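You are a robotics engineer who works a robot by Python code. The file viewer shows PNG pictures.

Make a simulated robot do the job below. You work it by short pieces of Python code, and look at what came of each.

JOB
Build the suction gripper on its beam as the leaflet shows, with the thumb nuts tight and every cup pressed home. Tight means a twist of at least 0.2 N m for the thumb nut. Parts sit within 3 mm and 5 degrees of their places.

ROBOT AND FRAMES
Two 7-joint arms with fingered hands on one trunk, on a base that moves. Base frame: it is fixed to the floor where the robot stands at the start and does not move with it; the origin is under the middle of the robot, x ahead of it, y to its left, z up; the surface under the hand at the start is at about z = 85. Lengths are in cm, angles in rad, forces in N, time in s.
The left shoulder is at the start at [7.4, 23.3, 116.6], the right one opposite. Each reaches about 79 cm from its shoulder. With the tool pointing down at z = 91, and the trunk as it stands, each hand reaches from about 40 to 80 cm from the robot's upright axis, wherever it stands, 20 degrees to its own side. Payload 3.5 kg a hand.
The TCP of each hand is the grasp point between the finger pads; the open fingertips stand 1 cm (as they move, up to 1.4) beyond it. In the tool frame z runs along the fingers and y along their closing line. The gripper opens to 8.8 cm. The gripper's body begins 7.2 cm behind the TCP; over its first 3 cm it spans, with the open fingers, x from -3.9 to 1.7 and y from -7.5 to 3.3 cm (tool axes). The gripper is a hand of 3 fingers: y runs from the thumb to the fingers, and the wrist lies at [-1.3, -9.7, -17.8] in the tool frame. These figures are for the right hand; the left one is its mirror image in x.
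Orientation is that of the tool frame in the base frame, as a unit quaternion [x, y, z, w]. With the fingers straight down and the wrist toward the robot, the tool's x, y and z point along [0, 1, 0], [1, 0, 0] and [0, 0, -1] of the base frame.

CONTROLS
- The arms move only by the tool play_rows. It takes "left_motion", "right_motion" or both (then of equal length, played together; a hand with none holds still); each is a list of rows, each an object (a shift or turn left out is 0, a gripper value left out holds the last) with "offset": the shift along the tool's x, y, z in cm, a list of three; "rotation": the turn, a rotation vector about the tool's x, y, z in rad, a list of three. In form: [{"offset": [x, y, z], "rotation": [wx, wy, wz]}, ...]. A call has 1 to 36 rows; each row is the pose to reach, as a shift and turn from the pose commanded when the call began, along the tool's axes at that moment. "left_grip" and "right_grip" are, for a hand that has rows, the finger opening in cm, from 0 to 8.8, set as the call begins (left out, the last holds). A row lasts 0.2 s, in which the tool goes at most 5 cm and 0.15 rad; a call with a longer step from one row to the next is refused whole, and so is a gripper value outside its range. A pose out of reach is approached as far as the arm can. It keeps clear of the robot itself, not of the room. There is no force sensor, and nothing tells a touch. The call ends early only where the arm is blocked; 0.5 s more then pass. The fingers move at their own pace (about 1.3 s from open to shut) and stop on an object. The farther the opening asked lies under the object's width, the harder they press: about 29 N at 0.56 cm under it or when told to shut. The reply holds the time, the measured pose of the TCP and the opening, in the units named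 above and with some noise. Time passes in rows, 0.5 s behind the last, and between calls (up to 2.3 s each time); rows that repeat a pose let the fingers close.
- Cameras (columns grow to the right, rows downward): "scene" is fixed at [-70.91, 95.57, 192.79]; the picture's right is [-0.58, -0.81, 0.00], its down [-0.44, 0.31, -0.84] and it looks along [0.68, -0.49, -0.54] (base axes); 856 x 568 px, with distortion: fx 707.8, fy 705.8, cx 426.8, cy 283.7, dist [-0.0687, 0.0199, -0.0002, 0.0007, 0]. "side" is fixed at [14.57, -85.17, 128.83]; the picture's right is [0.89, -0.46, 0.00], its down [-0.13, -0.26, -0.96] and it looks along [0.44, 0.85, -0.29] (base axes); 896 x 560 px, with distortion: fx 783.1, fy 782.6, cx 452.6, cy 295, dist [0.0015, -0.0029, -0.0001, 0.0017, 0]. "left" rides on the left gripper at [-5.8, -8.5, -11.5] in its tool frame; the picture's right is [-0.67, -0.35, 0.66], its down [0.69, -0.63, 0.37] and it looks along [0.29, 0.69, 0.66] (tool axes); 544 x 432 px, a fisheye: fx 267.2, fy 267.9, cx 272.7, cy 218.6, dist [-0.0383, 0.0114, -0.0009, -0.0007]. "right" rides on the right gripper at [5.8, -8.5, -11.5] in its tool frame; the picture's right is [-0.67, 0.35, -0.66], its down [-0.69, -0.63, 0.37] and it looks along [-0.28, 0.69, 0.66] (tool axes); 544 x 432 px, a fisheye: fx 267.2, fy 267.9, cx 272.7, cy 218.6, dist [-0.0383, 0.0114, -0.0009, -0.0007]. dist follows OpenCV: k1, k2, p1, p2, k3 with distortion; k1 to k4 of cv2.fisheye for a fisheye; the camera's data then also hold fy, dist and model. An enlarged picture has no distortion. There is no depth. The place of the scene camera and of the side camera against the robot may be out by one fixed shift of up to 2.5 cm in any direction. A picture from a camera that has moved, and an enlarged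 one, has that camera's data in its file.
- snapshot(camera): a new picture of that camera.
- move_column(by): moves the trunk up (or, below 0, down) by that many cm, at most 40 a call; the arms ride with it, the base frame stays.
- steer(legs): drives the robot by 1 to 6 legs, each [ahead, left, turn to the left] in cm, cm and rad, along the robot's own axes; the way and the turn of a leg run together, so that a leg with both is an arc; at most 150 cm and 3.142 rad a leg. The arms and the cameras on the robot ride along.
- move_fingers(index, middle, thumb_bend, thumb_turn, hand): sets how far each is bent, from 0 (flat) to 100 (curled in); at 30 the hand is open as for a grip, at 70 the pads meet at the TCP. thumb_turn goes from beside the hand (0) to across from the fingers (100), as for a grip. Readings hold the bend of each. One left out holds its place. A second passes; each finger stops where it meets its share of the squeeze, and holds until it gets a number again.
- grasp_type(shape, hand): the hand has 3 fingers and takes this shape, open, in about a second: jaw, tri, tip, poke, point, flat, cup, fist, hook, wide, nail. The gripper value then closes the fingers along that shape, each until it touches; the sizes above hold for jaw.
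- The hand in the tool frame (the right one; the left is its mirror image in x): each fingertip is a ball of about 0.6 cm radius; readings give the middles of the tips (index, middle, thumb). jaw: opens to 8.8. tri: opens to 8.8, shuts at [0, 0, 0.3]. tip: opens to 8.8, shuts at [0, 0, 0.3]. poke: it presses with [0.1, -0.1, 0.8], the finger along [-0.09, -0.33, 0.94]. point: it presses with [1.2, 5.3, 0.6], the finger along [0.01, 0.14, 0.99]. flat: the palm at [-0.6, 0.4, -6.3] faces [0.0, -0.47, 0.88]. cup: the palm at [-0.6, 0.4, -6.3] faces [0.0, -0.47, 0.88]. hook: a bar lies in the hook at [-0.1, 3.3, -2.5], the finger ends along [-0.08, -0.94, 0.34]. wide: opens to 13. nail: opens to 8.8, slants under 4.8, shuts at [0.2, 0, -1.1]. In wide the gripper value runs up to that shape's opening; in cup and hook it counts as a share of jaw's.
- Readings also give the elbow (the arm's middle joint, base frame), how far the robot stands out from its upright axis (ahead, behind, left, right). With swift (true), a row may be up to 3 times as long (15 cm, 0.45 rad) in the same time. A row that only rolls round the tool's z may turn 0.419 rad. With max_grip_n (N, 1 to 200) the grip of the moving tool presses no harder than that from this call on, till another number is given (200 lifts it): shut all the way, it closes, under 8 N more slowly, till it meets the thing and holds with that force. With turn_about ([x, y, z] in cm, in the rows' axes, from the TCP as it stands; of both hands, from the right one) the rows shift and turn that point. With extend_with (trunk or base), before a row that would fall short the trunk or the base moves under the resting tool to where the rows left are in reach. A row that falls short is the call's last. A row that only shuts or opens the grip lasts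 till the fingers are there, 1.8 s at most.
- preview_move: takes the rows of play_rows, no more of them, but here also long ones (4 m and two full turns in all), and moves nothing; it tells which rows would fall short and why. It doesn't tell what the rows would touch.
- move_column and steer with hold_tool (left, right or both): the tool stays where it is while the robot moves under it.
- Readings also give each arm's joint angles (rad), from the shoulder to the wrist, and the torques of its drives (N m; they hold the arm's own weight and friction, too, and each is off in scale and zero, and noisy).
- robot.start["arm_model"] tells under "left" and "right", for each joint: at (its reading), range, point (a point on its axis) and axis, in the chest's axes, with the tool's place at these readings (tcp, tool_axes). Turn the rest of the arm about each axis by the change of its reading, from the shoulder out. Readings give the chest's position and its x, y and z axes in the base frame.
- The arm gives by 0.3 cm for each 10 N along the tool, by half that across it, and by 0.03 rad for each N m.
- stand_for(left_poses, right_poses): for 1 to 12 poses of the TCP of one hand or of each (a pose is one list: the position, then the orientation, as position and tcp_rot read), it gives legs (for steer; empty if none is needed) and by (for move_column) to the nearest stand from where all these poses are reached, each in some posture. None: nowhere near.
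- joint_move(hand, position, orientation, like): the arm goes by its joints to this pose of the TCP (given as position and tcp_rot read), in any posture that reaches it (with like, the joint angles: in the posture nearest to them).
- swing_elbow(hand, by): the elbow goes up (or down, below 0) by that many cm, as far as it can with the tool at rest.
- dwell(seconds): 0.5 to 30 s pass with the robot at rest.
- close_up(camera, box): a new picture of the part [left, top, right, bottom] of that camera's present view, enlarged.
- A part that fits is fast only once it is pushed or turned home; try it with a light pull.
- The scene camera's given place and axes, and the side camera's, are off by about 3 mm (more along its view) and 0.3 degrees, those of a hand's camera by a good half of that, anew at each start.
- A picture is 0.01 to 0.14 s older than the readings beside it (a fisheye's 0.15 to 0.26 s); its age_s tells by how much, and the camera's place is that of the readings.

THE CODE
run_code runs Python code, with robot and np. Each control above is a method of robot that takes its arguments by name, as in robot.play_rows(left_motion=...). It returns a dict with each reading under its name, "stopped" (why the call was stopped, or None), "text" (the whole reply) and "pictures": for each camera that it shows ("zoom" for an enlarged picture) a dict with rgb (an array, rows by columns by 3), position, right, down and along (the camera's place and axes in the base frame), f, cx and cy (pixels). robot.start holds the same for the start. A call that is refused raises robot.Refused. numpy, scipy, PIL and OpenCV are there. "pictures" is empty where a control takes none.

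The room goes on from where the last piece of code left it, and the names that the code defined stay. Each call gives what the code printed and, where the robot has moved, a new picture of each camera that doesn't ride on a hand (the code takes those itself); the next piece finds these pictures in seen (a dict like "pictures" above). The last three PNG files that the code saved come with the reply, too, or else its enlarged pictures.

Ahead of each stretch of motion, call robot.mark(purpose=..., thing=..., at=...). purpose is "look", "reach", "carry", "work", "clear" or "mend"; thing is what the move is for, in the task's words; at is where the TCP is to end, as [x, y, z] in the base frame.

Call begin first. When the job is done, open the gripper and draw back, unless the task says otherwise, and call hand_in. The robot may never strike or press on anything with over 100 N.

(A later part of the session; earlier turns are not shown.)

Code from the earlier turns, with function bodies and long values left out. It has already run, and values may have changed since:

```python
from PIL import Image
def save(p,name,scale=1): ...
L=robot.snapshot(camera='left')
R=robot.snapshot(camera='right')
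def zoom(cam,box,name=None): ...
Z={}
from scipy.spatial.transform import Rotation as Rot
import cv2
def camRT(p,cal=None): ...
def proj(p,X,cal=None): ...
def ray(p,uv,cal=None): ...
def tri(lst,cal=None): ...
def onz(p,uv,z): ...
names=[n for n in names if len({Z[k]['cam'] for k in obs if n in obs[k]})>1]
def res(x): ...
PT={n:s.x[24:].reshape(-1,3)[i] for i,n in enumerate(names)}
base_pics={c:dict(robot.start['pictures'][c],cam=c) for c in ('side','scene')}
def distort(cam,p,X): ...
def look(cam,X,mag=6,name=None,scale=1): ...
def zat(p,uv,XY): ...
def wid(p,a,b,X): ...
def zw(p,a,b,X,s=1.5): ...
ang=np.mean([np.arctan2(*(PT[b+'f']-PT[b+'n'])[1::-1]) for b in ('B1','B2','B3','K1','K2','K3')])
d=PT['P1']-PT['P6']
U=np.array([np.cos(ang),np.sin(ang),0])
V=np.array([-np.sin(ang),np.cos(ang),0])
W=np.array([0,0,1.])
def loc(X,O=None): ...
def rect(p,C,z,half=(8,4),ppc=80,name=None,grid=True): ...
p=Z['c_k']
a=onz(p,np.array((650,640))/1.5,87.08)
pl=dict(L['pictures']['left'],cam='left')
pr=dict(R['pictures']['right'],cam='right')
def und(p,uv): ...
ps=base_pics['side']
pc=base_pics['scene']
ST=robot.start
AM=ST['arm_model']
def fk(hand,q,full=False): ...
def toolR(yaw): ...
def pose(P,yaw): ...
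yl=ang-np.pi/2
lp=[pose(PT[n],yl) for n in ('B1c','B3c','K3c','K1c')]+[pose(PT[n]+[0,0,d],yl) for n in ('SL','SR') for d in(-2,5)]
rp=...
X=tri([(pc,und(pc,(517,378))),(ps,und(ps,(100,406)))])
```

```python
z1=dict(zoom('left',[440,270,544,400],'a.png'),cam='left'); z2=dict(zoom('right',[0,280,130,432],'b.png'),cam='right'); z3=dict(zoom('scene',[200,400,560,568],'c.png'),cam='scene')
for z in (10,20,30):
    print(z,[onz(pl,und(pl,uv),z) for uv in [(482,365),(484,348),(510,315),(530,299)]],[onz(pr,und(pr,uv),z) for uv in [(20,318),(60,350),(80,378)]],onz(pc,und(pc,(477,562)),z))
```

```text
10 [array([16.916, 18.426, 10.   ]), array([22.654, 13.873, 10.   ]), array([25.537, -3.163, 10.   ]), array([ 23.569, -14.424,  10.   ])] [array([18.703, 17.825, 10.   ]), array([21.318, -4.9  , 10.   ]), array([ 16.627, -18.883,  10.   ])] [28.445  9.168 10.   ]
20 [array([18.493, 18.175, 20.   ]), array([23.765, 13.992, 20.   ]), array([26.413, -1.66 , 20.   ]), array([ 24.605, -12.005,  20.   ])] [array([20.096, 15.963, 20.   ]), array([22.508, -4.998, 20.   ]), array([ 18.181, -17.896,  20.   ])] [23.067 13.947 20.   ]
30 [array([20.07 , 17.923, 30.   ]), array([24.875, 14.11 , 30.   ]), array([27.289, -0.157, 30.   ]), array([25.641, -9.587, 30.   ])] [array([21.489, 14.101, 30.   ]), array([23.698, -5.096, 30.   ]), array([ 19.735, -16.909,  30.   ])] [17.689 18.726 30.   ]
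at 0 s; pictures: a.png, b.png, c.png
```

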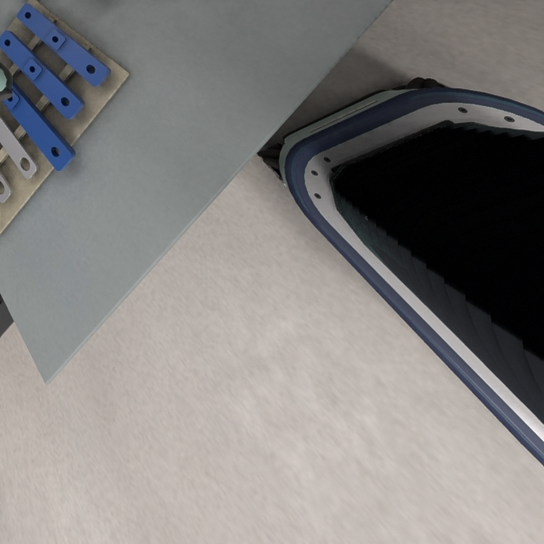

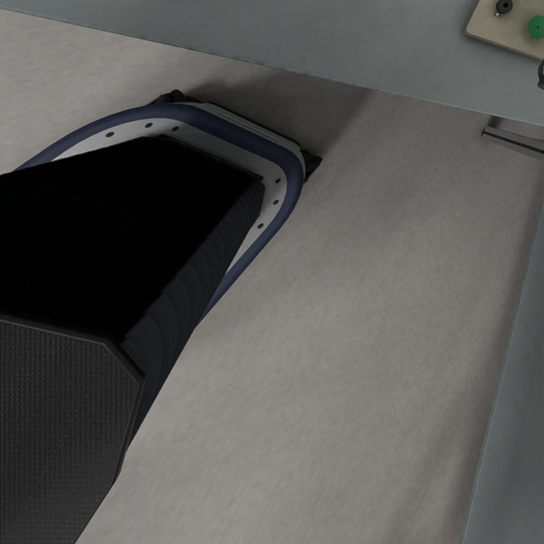

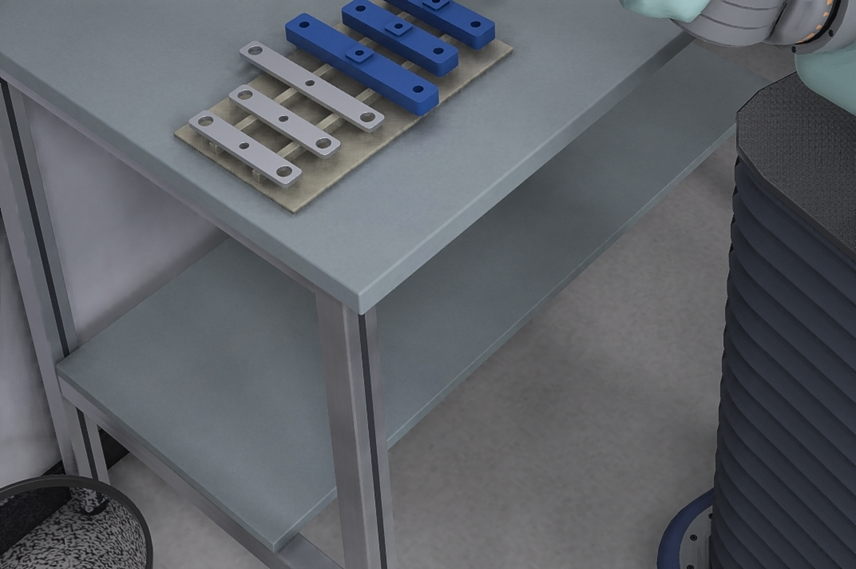

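```python
def chest_for(a,b,h):
    O=np.array([0.22,0,0])+a*U-b*V
    Rz=Rot.from_euler('z',h).as_matrix()
    return O+Rz@np.array([1.39,0.11,114.73]), Rz@np.array(ST['chest axes']).T
def ik(hand,P,T,chest,q0,iters=60,margin=0.05):
    c,Rc=chest; Pc=Rc.T@(P-c); Tc=Rc.T@T; q=np.array(q0,float); rg=np.array(AM[hand]['range'])
    lo,hi=rg[:,0]+margin,rg[:,1]-margin
    for it in range(iters):
        p,t,pts,axs=fk(hand,q,True)
        e=np.r_[(Pc-p)/20,Rot.from_matrix(Tc@t.T).as_rotvec()]
        if np.linalg.norm(e)<1e-3: return q,True
        J=np.vstack([np.cross(axs,p-pts).T/20,axs.T])
        dq=J.T@np.linalg.solve(J@J.T+1e-3*np.eye(6),e)
        blocked=((q<=lo)&(dq<0))|((q>=hi)&(dq>0))
        if blocked.any():
            J[:,blocked]=0; dq=J.T@np.linalg.solve(J@J.T+1e-3*np.eye(6),e)
        dq*=min(1,0.3/np.abs(dq).max())
        q=np.clip(q+dq,lo,hi)
    return q,False
def track(hand,q,P0,y0,P1,y1,chest,n=12):
    for s in np.linspace(0,1,n)[1:]:
        q,ok=ik(hand,P0+(P1-P0)*s,toolR(y0+(y1-y0)*s),chest,q)
    return q,ok
for a,b,h in [(7,5,ang),(8,0,ang),(8,5,ang),(8,10,ang),(8,5,0.1)]:
    ch=chest_for(a,b,h); print('stand',a,b,h)
    for hand,tg in (('left',[(n,PT[n],yl) for n in('B1c','K1c','SR')]),('right',[('P6',PT['P6']-[0,0,2],ang),('P1',PT['P1']-[0,0,2],ang),('far',PT['SL']+5.5*U+[0,0,3],ang+0.5)])):
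        q0=np.array(ST[hand+'_joint angles']); p,t=fk(hand,q0); P0=ch[0]+ch[1]@p
        for n,P,y in tg:
            q,ok=track(hand,q0,P0,h,P,y,ch); print('  ',hand,n,ok,q)
        for n in ('SL','SM','SR'):
            q1,ok=track(hand,q0,P0,h,PT[n],h,ch); out=[]
            for sgn in(-1,1):
                q=q1;y=h
                while abs(y-h)<5:
                    q2,ok=ik(hand,PT[n],toolR(y+sgn*0.1),ch,q)
                    if not ok or np.abs(q2-q).max()>0.6: break
                    q=q2;y+=sgn*0.1
                out.append(round(np.degrees(y-ang)))
            print('     turn range',hand,n,out)
```

```text
stand 7 5 0.2585918966873862
   left B1c True [ 0.902  1.001 -0.727  1.734  2.124 -1.451 -0.442]
   left K1c True [ 0.79   1.31  -0.722  1.175  2.651 -1.747 -1.132]
   left SR True [ 1.449  0.262 -0.828  1.281  1.879 -1.553  0.047]
     turn range left SL [-149, 80]
     turn range left SM [-160, 69]
     turn range left SR [-138, 63]
   right P6 False [ 1.438  1.565 -1.757  1.434 -1.656  0.489 -2.952]
   right P1 True [ 1.388  1.219 -1.438  1.85  -2.551  1.114 -2.213]
   right far True [ 1.767  0.639 -1.334  1.596 -2.312  1.321 -2.562]
     turn range right SL [-126, 57]
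     turn range right SM [-286, 52]
     turn range right SR [-286, 46]
stand 8 0 0.2585918966873862
   left B1c True [ 0.946  0.913 -0.775  1.787  2.016 -1.419 -0.307]
   left K1c True [ 0.733  1.33  -0.689  1.402  2.561 -1.601 -1.035]
   left SR True [ 1.512  0.125 -0.84   1.145  1.824 -1.513  0.044]
     turn range left SL [-155, 74]
     turn range left SM [-160, 63]
     turn range left SR [-126, 52]
   right P6 False [ 1.507  1.619 -1.894  1.394 -1.63   0.404 -2.952]
   right P1 True [ 1.34   1.348 -1.431  1.868 -2.478  1.002 -2.27 ]
   right far True [ 1.725  0.801 -1.323  1.752 -2.303  1.309 -2.566]
     turn range right SL [-286, 57]
     turn range right SM [-286, 52]
     turn range right SR [-286, 40]
stand 8 5 0.2585918966873862
   left B1c True [ 0.886  1.024 -0.728  1.78   2.115 -1.43  -0.428]
   left K1c True [ 0.763  1.351 -0.736  1.23   2.665 -1.704 -1.149]
   left SR True [ 1.439  0.275 -0.838  1.335  1.871 -1.549  0.086]
     turn range left SL [-149, 80]
     turn range left SM [-155, 69]
     turn range left SR [-143, 63]
   right P6 False [ 1.591  1.564 -1.982  1.466 -1.556  0.406 -2.952]
   right P1 True [ 1.385  1.24  -1.443  1.895 -2.572  1.124 -2.188]
   right far True [ 1.77   0.65  -1.337  1.641 -2.327  1.335 -2.53 ]
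     turn range right SL [-143, 63]
     turn range right SM [-286, 57]
     turn range right SR [-286, 46]
stand 8 10 0.2585918966873862
   left B1c True [ 0.83   1.125 -0.688  1.745  2.221 -1.45  -0.561]
   left K1c True [ 0.829  1.335 -0.802  1.001  2.761 -1.848 -1.249]
   left SR True [ 1.376  0.415 -0.821  1.48   1.928 -1.576  0.092]
     turn range left SL [-143, 86]
     turn range left SM [-149, 74]
     turn range left SR [-166, 69]
   right P6 True [ 1.252  1.563 -1.472  1.566 -1.857  0.621 -2.848]
   right P1 True [ 1.437  1.117 -1.464  1.893 -2.639  1.234 -2.122]
   right far True [ 1.813  0.495 -1.345  1.499 -2.333  1.347 -2.517]
     turn range right SL [-97, 63]
     turn range right SM [-286, 57]
     turn range right SR [-286, 52]
stand 8 5 0.1
   left B1c True [ 0.721  1.307 -0.69   1.931  2.149 -1.217 -0.496]
   left K1c True [ 0.339  1.567 -0.5    1.343  2.776 -1.566 -1.283]
   left SR True [ 1.351  0.503 -0.825  1.553  1.86  -1.531  0.218]
     turn range left SL [-147, 77]
     turn range left SM [-158, 71]
     turn range left SR [-170, 60]
   right P6 False [ 1.564  1.352 -1.818  1.33  -1.667  0.516 -2.952]
   right P1 True [ 1.445  0.989 -1.427  1.722 -2.531  1.132 -2.308]
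   right far True [ 1.812  0.423 -1.32   1.441 -2.269  1.285 -2.648]
     turn range right SL [-95, 54]
     turn range right SM [-301, 48]
     turn range right SR [-301, 42]
at 0 s; pictures: none, as the robot has not moved
```

```python
START_HAND={'left':(np.array(ST['left_position']),ST['left_tcp_rot']),'right':(np.array(ST['right_position']),ST['right_tcp_rot'])}
Z['s_sl']=look('side',PT['SL']-[0,0,2],6); Z['c_sr']=look('scene',PT['SR']-[0,0,2],6)
Z['r_sl']=look('right',PT['SL']-[0,0,3],6); Z['r_sr']=look('right',PT['SR']-[0,0,3],6); Z['l_sl']=look('left',PT['SL']-[0,0,3],6); Z['l_sr']=look('left',PT['SR']-[0,0,3],6)
ch=chest_for(8,5,ang); Rz=Rot.from_euler('z',ang).as_matrix()
endL=np.array([0.22,0,0])+8*U-5*V+Rz@(START_HAND['left'][0]-[0.22,0,0])
robot.mark(purpose='reach',thing='stand at the beam and its parts',at=endL.tolist())
r=robot.steer(legs=[[8.5,-4.0,float(ang-0.004)]]); print(r['text']); LAST=r
```

```text
clock: 1.7
left_position: [47.11, 28.83, 121.55]
left_tcp_rot: [0.61, 0.792, -0.002, -0.002]
left_opening: 8.77
left_shape: jaw
left_bend: [30.0, 30.0, 30.0, 97.0]
left_fingertips: [[-0.48, 4.93, 0.22], [0.86, 5.08, 0.25], [-0.04, -5.04, 0.06]]
left_joint angles: [1.888, 1.407, -0.958, 2.035, 2.267, -2.03, 1.765]
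left_joint torques: [9.96, 2.16, 5.55, -3.99, -0.14, -0.06, 0.15]
left_elbow: [19.93, 47.64, 128.21]
right_position: [56.07, -2.84, 127.03]
right_tcp_rot: [0.61, 0.792, -0.002, -0.002]
right_opening: 8.76
right_shape: jaw
right_bend: [30.0, 30.0, 30.0, 97.0]
right_fingertips: [[0.48, 4.88, 0.13], [-0.9, 5.01, 0.34], [0.0, -4.96, 0.03]]
right_joint angles: [2.297, 1.152, -1.283, 1.812, -2.108, 1.997, -2.618]
right_joint torques: [10.0, 1.41, 4.86, -4.15, -0.27, -0.24, 0.03]
right_elbow: [43.82, -33.6, 135.3]
trunk travel left (down, up): [-22.5, 23.0]
robot x, y, heading: [9.09, -3.01, 0.257]
stands out: [51.8, 26.1, 52.6, 44.6]
chest position: [10.72, -2.44, 114.85]
chest axes: [[0.957, 0.2517, -0.1445], [-0.2544, 0.9671, -0.0002], [0.1397, 0.0369, 0.9895]]
at 2 s; pictures: scene, side, 050_zoom.png, 052_zoom.png, 054_zoom.png
```

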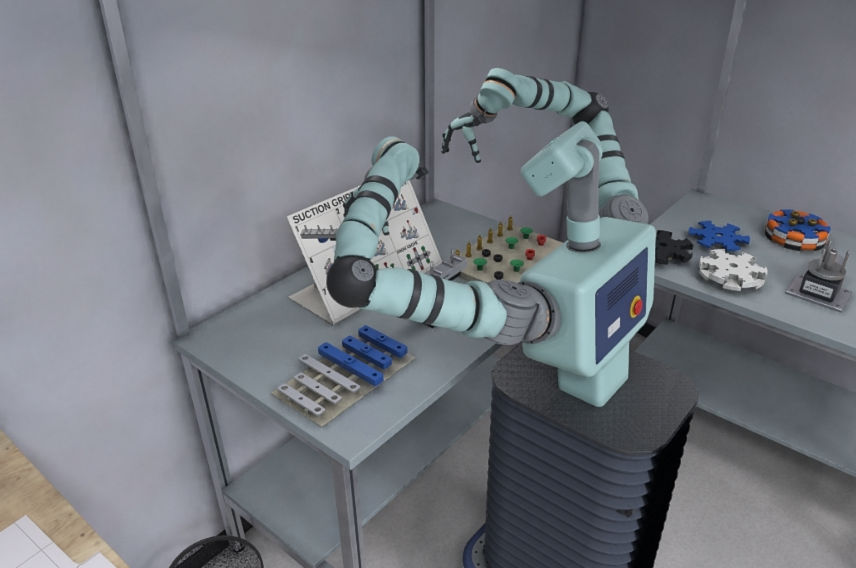

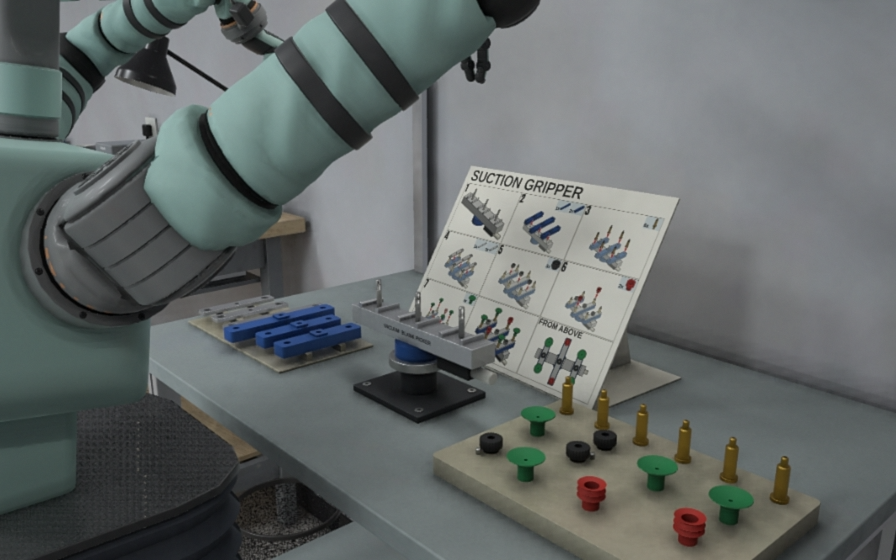

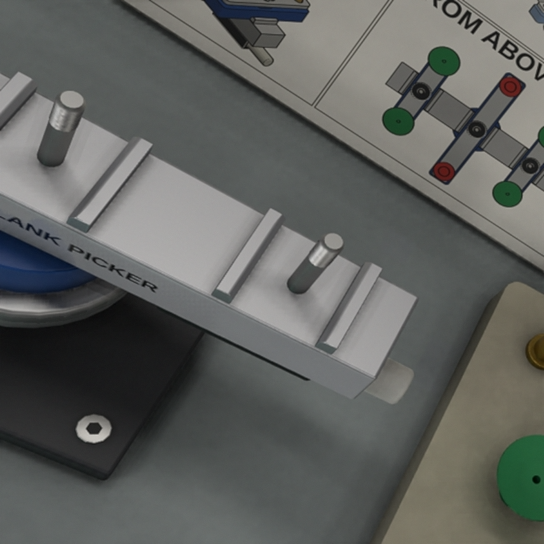

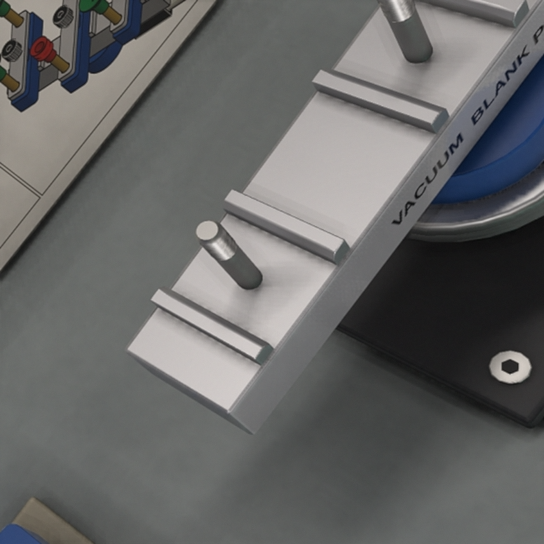

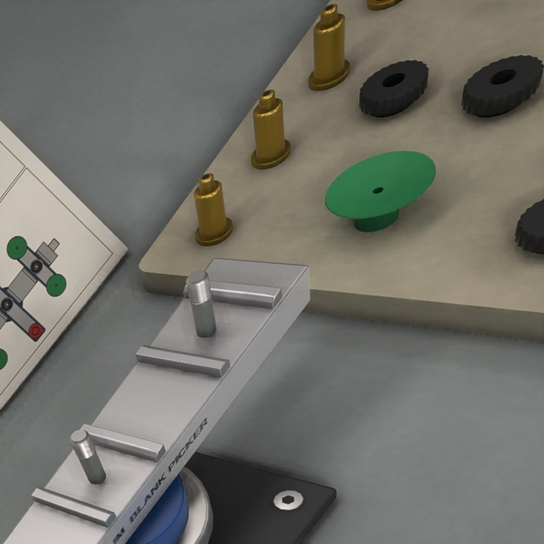

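```python
for i in range(3):
    s_=robot.snapshot(camera='left'); print(list(s_.keys()), s_['pictures']['left']['position'], s_['pictures']['left']['along'])
from scipy.interpolate import PchipInterpolator, CubicSpline
from scipy.spatial.transform import Slerp
def meas(hand,r=None):
    r=r or LAST; return np.array(r[hand+'_position']),Rot.from_quat(r[hand+'_tcp_rot']).as_matrix()
CMD={h:meas(h) for h in('left','right')}
def W3(u,v,z): 
    O=PT['SM']; return np.array([O[0],O[1],0])+u*U+v*V+z*W
def path(hand,way,speed=18,wspeed=0.6,acc=35,blend=2.5,endspeed=None,nmin=2):
    """way: list of (P,R or None); corners rounded; returns absolute poses, one a row"""
    P0,R0=CMD[hand]; Ps=[P0]+[np.array(w[0],float) for w in way]
    Rs=[R0]+[w[1] for w in way]
    dl=np.r_[0,np.cumsum([np.linalg.norm(b-a) for a,b in zip(Ps,Ps[1:])])]
    rv=[None if r_ is None else Rot.from_matrix(r_@R0.T).as_rotvec() for r_ in Rs]
    known=[i for i,r_ in enumerate(rv) if r_ is not None]
    rv=np.array([[np.interp(dl[i]+1e-6*i,[dl[k]+1e-6*k for k in known],[rv[k][j] for k in known]) for j in range(3)] for i in range(len(rv))])
    k=speed/wspeed; Q=np.hstack([np.array(Ps),rv*k])
    def ln(d): return np.maximum(np.linalg.norm(d[...,:3],axis=-1),np.linalg.norm(d[...,3:],axis=-1))
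    pts=[Q[0]]
    for i in range(1,len(Q)-1):
        b=way[i-1][2] if len(way[i-1])>2 else blend
        a1,a2=Q[i-1]-Q[i],Q[i+1]-Q[i]
        A=Q[i]+a1*min(0.5,b/max(np.linalg.norm(a1[:3]),1e-6)); B=Q[i]+a2*min(0.5,b/max(np.linalg.norm(a2[:3]),1e-6))
        for t in np.linspace(0,1,15): pts.append((1-t)**2*A+2*t*(1-t)*Q[i]+t*t*B)
    pts.append(Q[-1]); pts=np.array(pts)
    S=np.r_[0,np.cumsum(ln(np.diff(pts,axis=0)))]; Ltot=S[-1]
    if Ltot<1e-6: return [(P0,R0)]*nmin
    ss=np.linspace(0,Ltot,400); mid=(ss[1:]+ss[:-1])/2
    a2=acc if endspeed is None else endspeed
    v=np.minimum(speed,np.minimum(np.sqrt(2*acc*mid),np.sqrt(2*a2*(Ltot-mid))))
    T=np.r_[0,np.cumsum(np.diff(ss)/v)]; n=max(nmin,int(np.ceil(T[-1]/0.2)))
    sk=np.interp(np.linspace(0,T[-1],n+1)[1:],T,ss)
    q=np.array([np.interp(sk,S,pts[:,j]) for j in range(6)]).T
    return [(x[:3],Rot.from_rotvec(x[3:]/k).as_matrix()@R0) for x in q]
def rows_of(hand,poses):
    P0,R0=CMD[hand]
    return [dict(offset=[float(a) for a in R0.T@(P-P0)],rotation=[float(a) for a in Rot.from_matrix(R0.T@R_).as_rotvec()]) for P,R_ in poses]
def show(hand):
    P,R_=meas(hand); e=Rot.from_matrix(R_@CMD[hand][1].T).as_rotvec()
    print(hand,'loc',loc(P),'meas-cmd',(P-CMD[hand][0])@np.array([U,V,W]).T,'rot',e@np.array([U,V,W]).T,'open',LAST[hand+'_opening'],'tips',LAST[hand+'_fingertips'],'q',LAST[hand+'_joint angles'])
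def play(left=None,right=None,lg=None,rg=None,quiet=False,preview=False,**kw):
    global LAST
    D={h:list(p) for h,p in(('left',left),('right',right)) if p is not None}
    n=max(len(p) for p in D.values())
    for h in D: D[h]+= [D[h][-1]]*(n-len(D[h]))
    a={h+'_motion':rows_of(h,D[h]) for h in D}
    if preview:
        r=robot.preview_move(**a); print(n,'rows:',r['text']); return r
    if lg is not None: a['left_grip']=lg
    if rg is not None: a['right_grip']=rg
    r=robot.play_rows(**a,**kw); LAST=r
    for h in D:
        CMD[h]=D[h][-1]
        if r['stopped']: CMD[h]=meas(h)
        if not quiet: show(h)
    if r['stopped'] or 'short' in r['text']: print('!!',r['text'])
    return r
RL=toolR(yl)
B1=PT['B1c']
pL=path('left',[(B1+[0,0,12],None,8),(B1+[0,0,4],RL)],speed=20,wspeed=0.7)
pR=path('right',[(W3(3,-22,111),toolR(ang+0.35))],speed=14)
play(left=pL,right=pR,preview=True)
```

```text
['stopped', 'text', 'taken', 'pictures'] [ 40.52  21.09 133.28] [ 0.595  0.453 -0.664]
['stopped', 'text', 'taken', 'pictures'] [ 40.52  21.09 133.28] [ 0.595  0.453 -0.664]
['stopped', 'text', 'taken', 'pictures'] [ 40.52  21.09 133.28] [ 0.595  0.453 -0.664]
14 rows: every row is in reach
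left fingertips at the last pose, as now bent (base frame): [[49.8, 20.7, 92.7], [51.1, 20.9, 92.6], [47.7, 30.4, 92.8]]
right fingertips at the last pose, as now bent (base frame): [[68.5, -12.1, 111.1], [69.4, -13.1, 111.0], [60.7, -18.1, 111.2]]
at 2 s; pictures: scene, side
```

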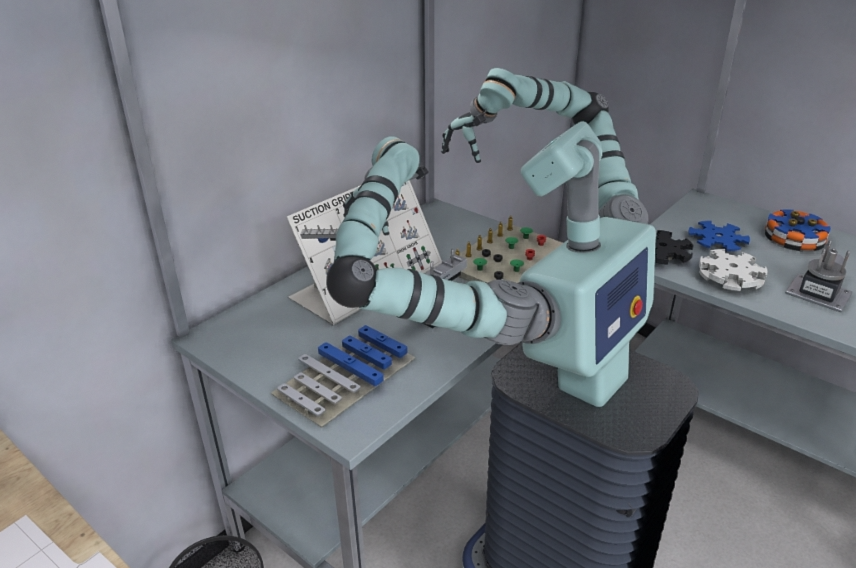

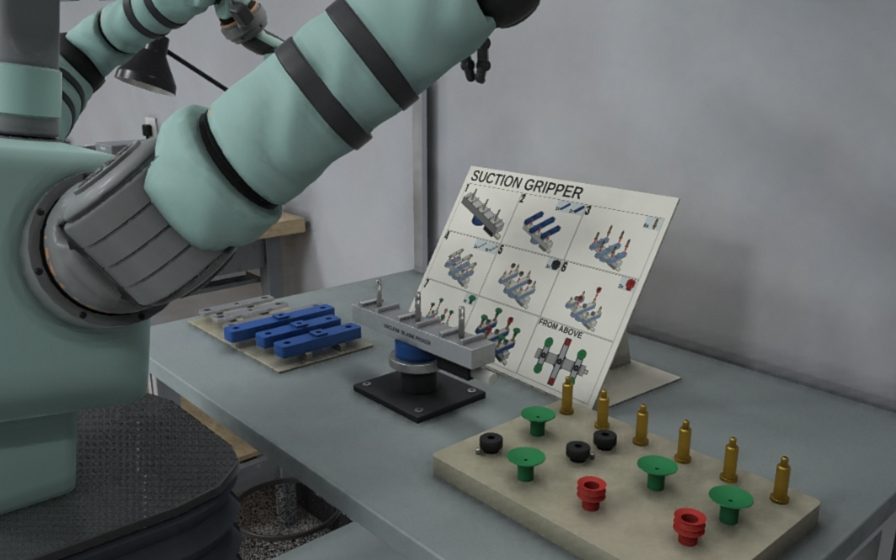

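```python
Z['l1_b1']=look('left',PT['B1c'],4); Z['l1_b3']=look('left',PT['B3n'],4); Z['l1_sm']=look('left',PT['SM']-[0,0,3],4)
Z['r1_sm']=look('right',PT['SM']-[0,0,3],4); Z['r1_n']=look('right',PT['N1'],4); Z['r1_p']=look('right',PT['P1'],4); Z['r1_b']=look('right',PT['B1c'],5)
robot.mark(purpose='reach',thing='short cross arm',at=(B1+[0,0,4]).tolist())
r=play(left=pL,right=pR,lg=4.2,rg=3.0)
print(r['text'])
Z['l2_b1']=look('left',PT['B1c']+[0,0,1],2.2,'a.png',2)
Z['s2']=look('side',PT['B1c']+[0,0,2],6,'b.png')
save(robot.snapshot(camera='right')['pictures']['right'],'c.png',1.5)
```

```text
left loc [-2.188 21.459 92.97 ] meas-cmd [-0.142 -0.071  0.329] rot [0.    0.002 0.002] open 4.17 tips [[-0.56, 2.65, 0.45], [0.93, 2.73, 0.28], [0.08, -2.82, 0.26]] q [0.937, 1.07, -0.679, 1.834, 2.192, -1.497, -0.333]
right loc [  2.472 -21.966 111.28 ] meas-cmd [-0.528  0.034  0.28 ] rot [-0.004 -0.004 -0.003] open 3.09 tips [[0.48, 2.11, 0.33], [-0.91, 2.05, 0.38], [-0.02, -2.19, 0.19]] q [1.707, 1.564, -1.223, 1.969, -1.895, 1.302, -2.983]
clock: 5.6
left_position: [49.03, 25.57, 92.97]
left_tcp_rot: [0.991, 0.13, -0.001, 0.0]
left_opening: 4.17
left_shape: jaw
left_bend: [51.0, 51.0, 50.0, 100.0]
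left_fingertips: [[-0.56, 2.65, 0.45], [0.93, 2.73, 0.28], [0.08, -2.82, 0.26]]
left_joint angles: [0.937, 1.07, -0.679, 1.834, 2.192, -1.497, -0.333]
left_joint torques: [11.24, 6.07, 6.26, -0.17, 0.26, 0.44, 0.08]
left_elbow: [22.15, 48.3, 106.96]
right_position: [64.64, -15.22, 111.28]
right_tcp_rot: [0.464, 0.886, 0.0, 0.003]
right_opening: 3.09
right_shape: jaw
right_bend: [56.0, 56.0, 55.0, 100.0]
right_fingertips: [[0.48, 2.11, 0.33], [-0.91, 2.05, 0.38], [-0.02, -2.19, 0.19]]
right_joint angles: [1.707, 1.564, -1.223, 1.969, -1.895, 1.302, -2.983]
right_joint torques: [8.85, 2.28, 5.57, -2.92, -0.17, -0.33, 0.02]
right_elbow: [41.44, -45.35, 125.05]
left joints allow a turn about the tool's z of: [1.222, -2.269]
right joints allow a turn about the tool's z of: [6.109, 0.0]
trunk travel left (down, up): [-22.5, 23.0]
robot x, y, heading: [9.07, -3.01, 0.257]
stands out: [56.2, 26.1, 53.5, 56.4]
chest position: [10.56, -2.44, 114.82]
chest axes: [[0.9572, 0.2517, -0.1426], [-0.2543, 0.9671, 0.0002], [0.138, 0.0361, 0.9898]]
at 6 s; pictures: scene, side, a.png, b.png, c.png
```

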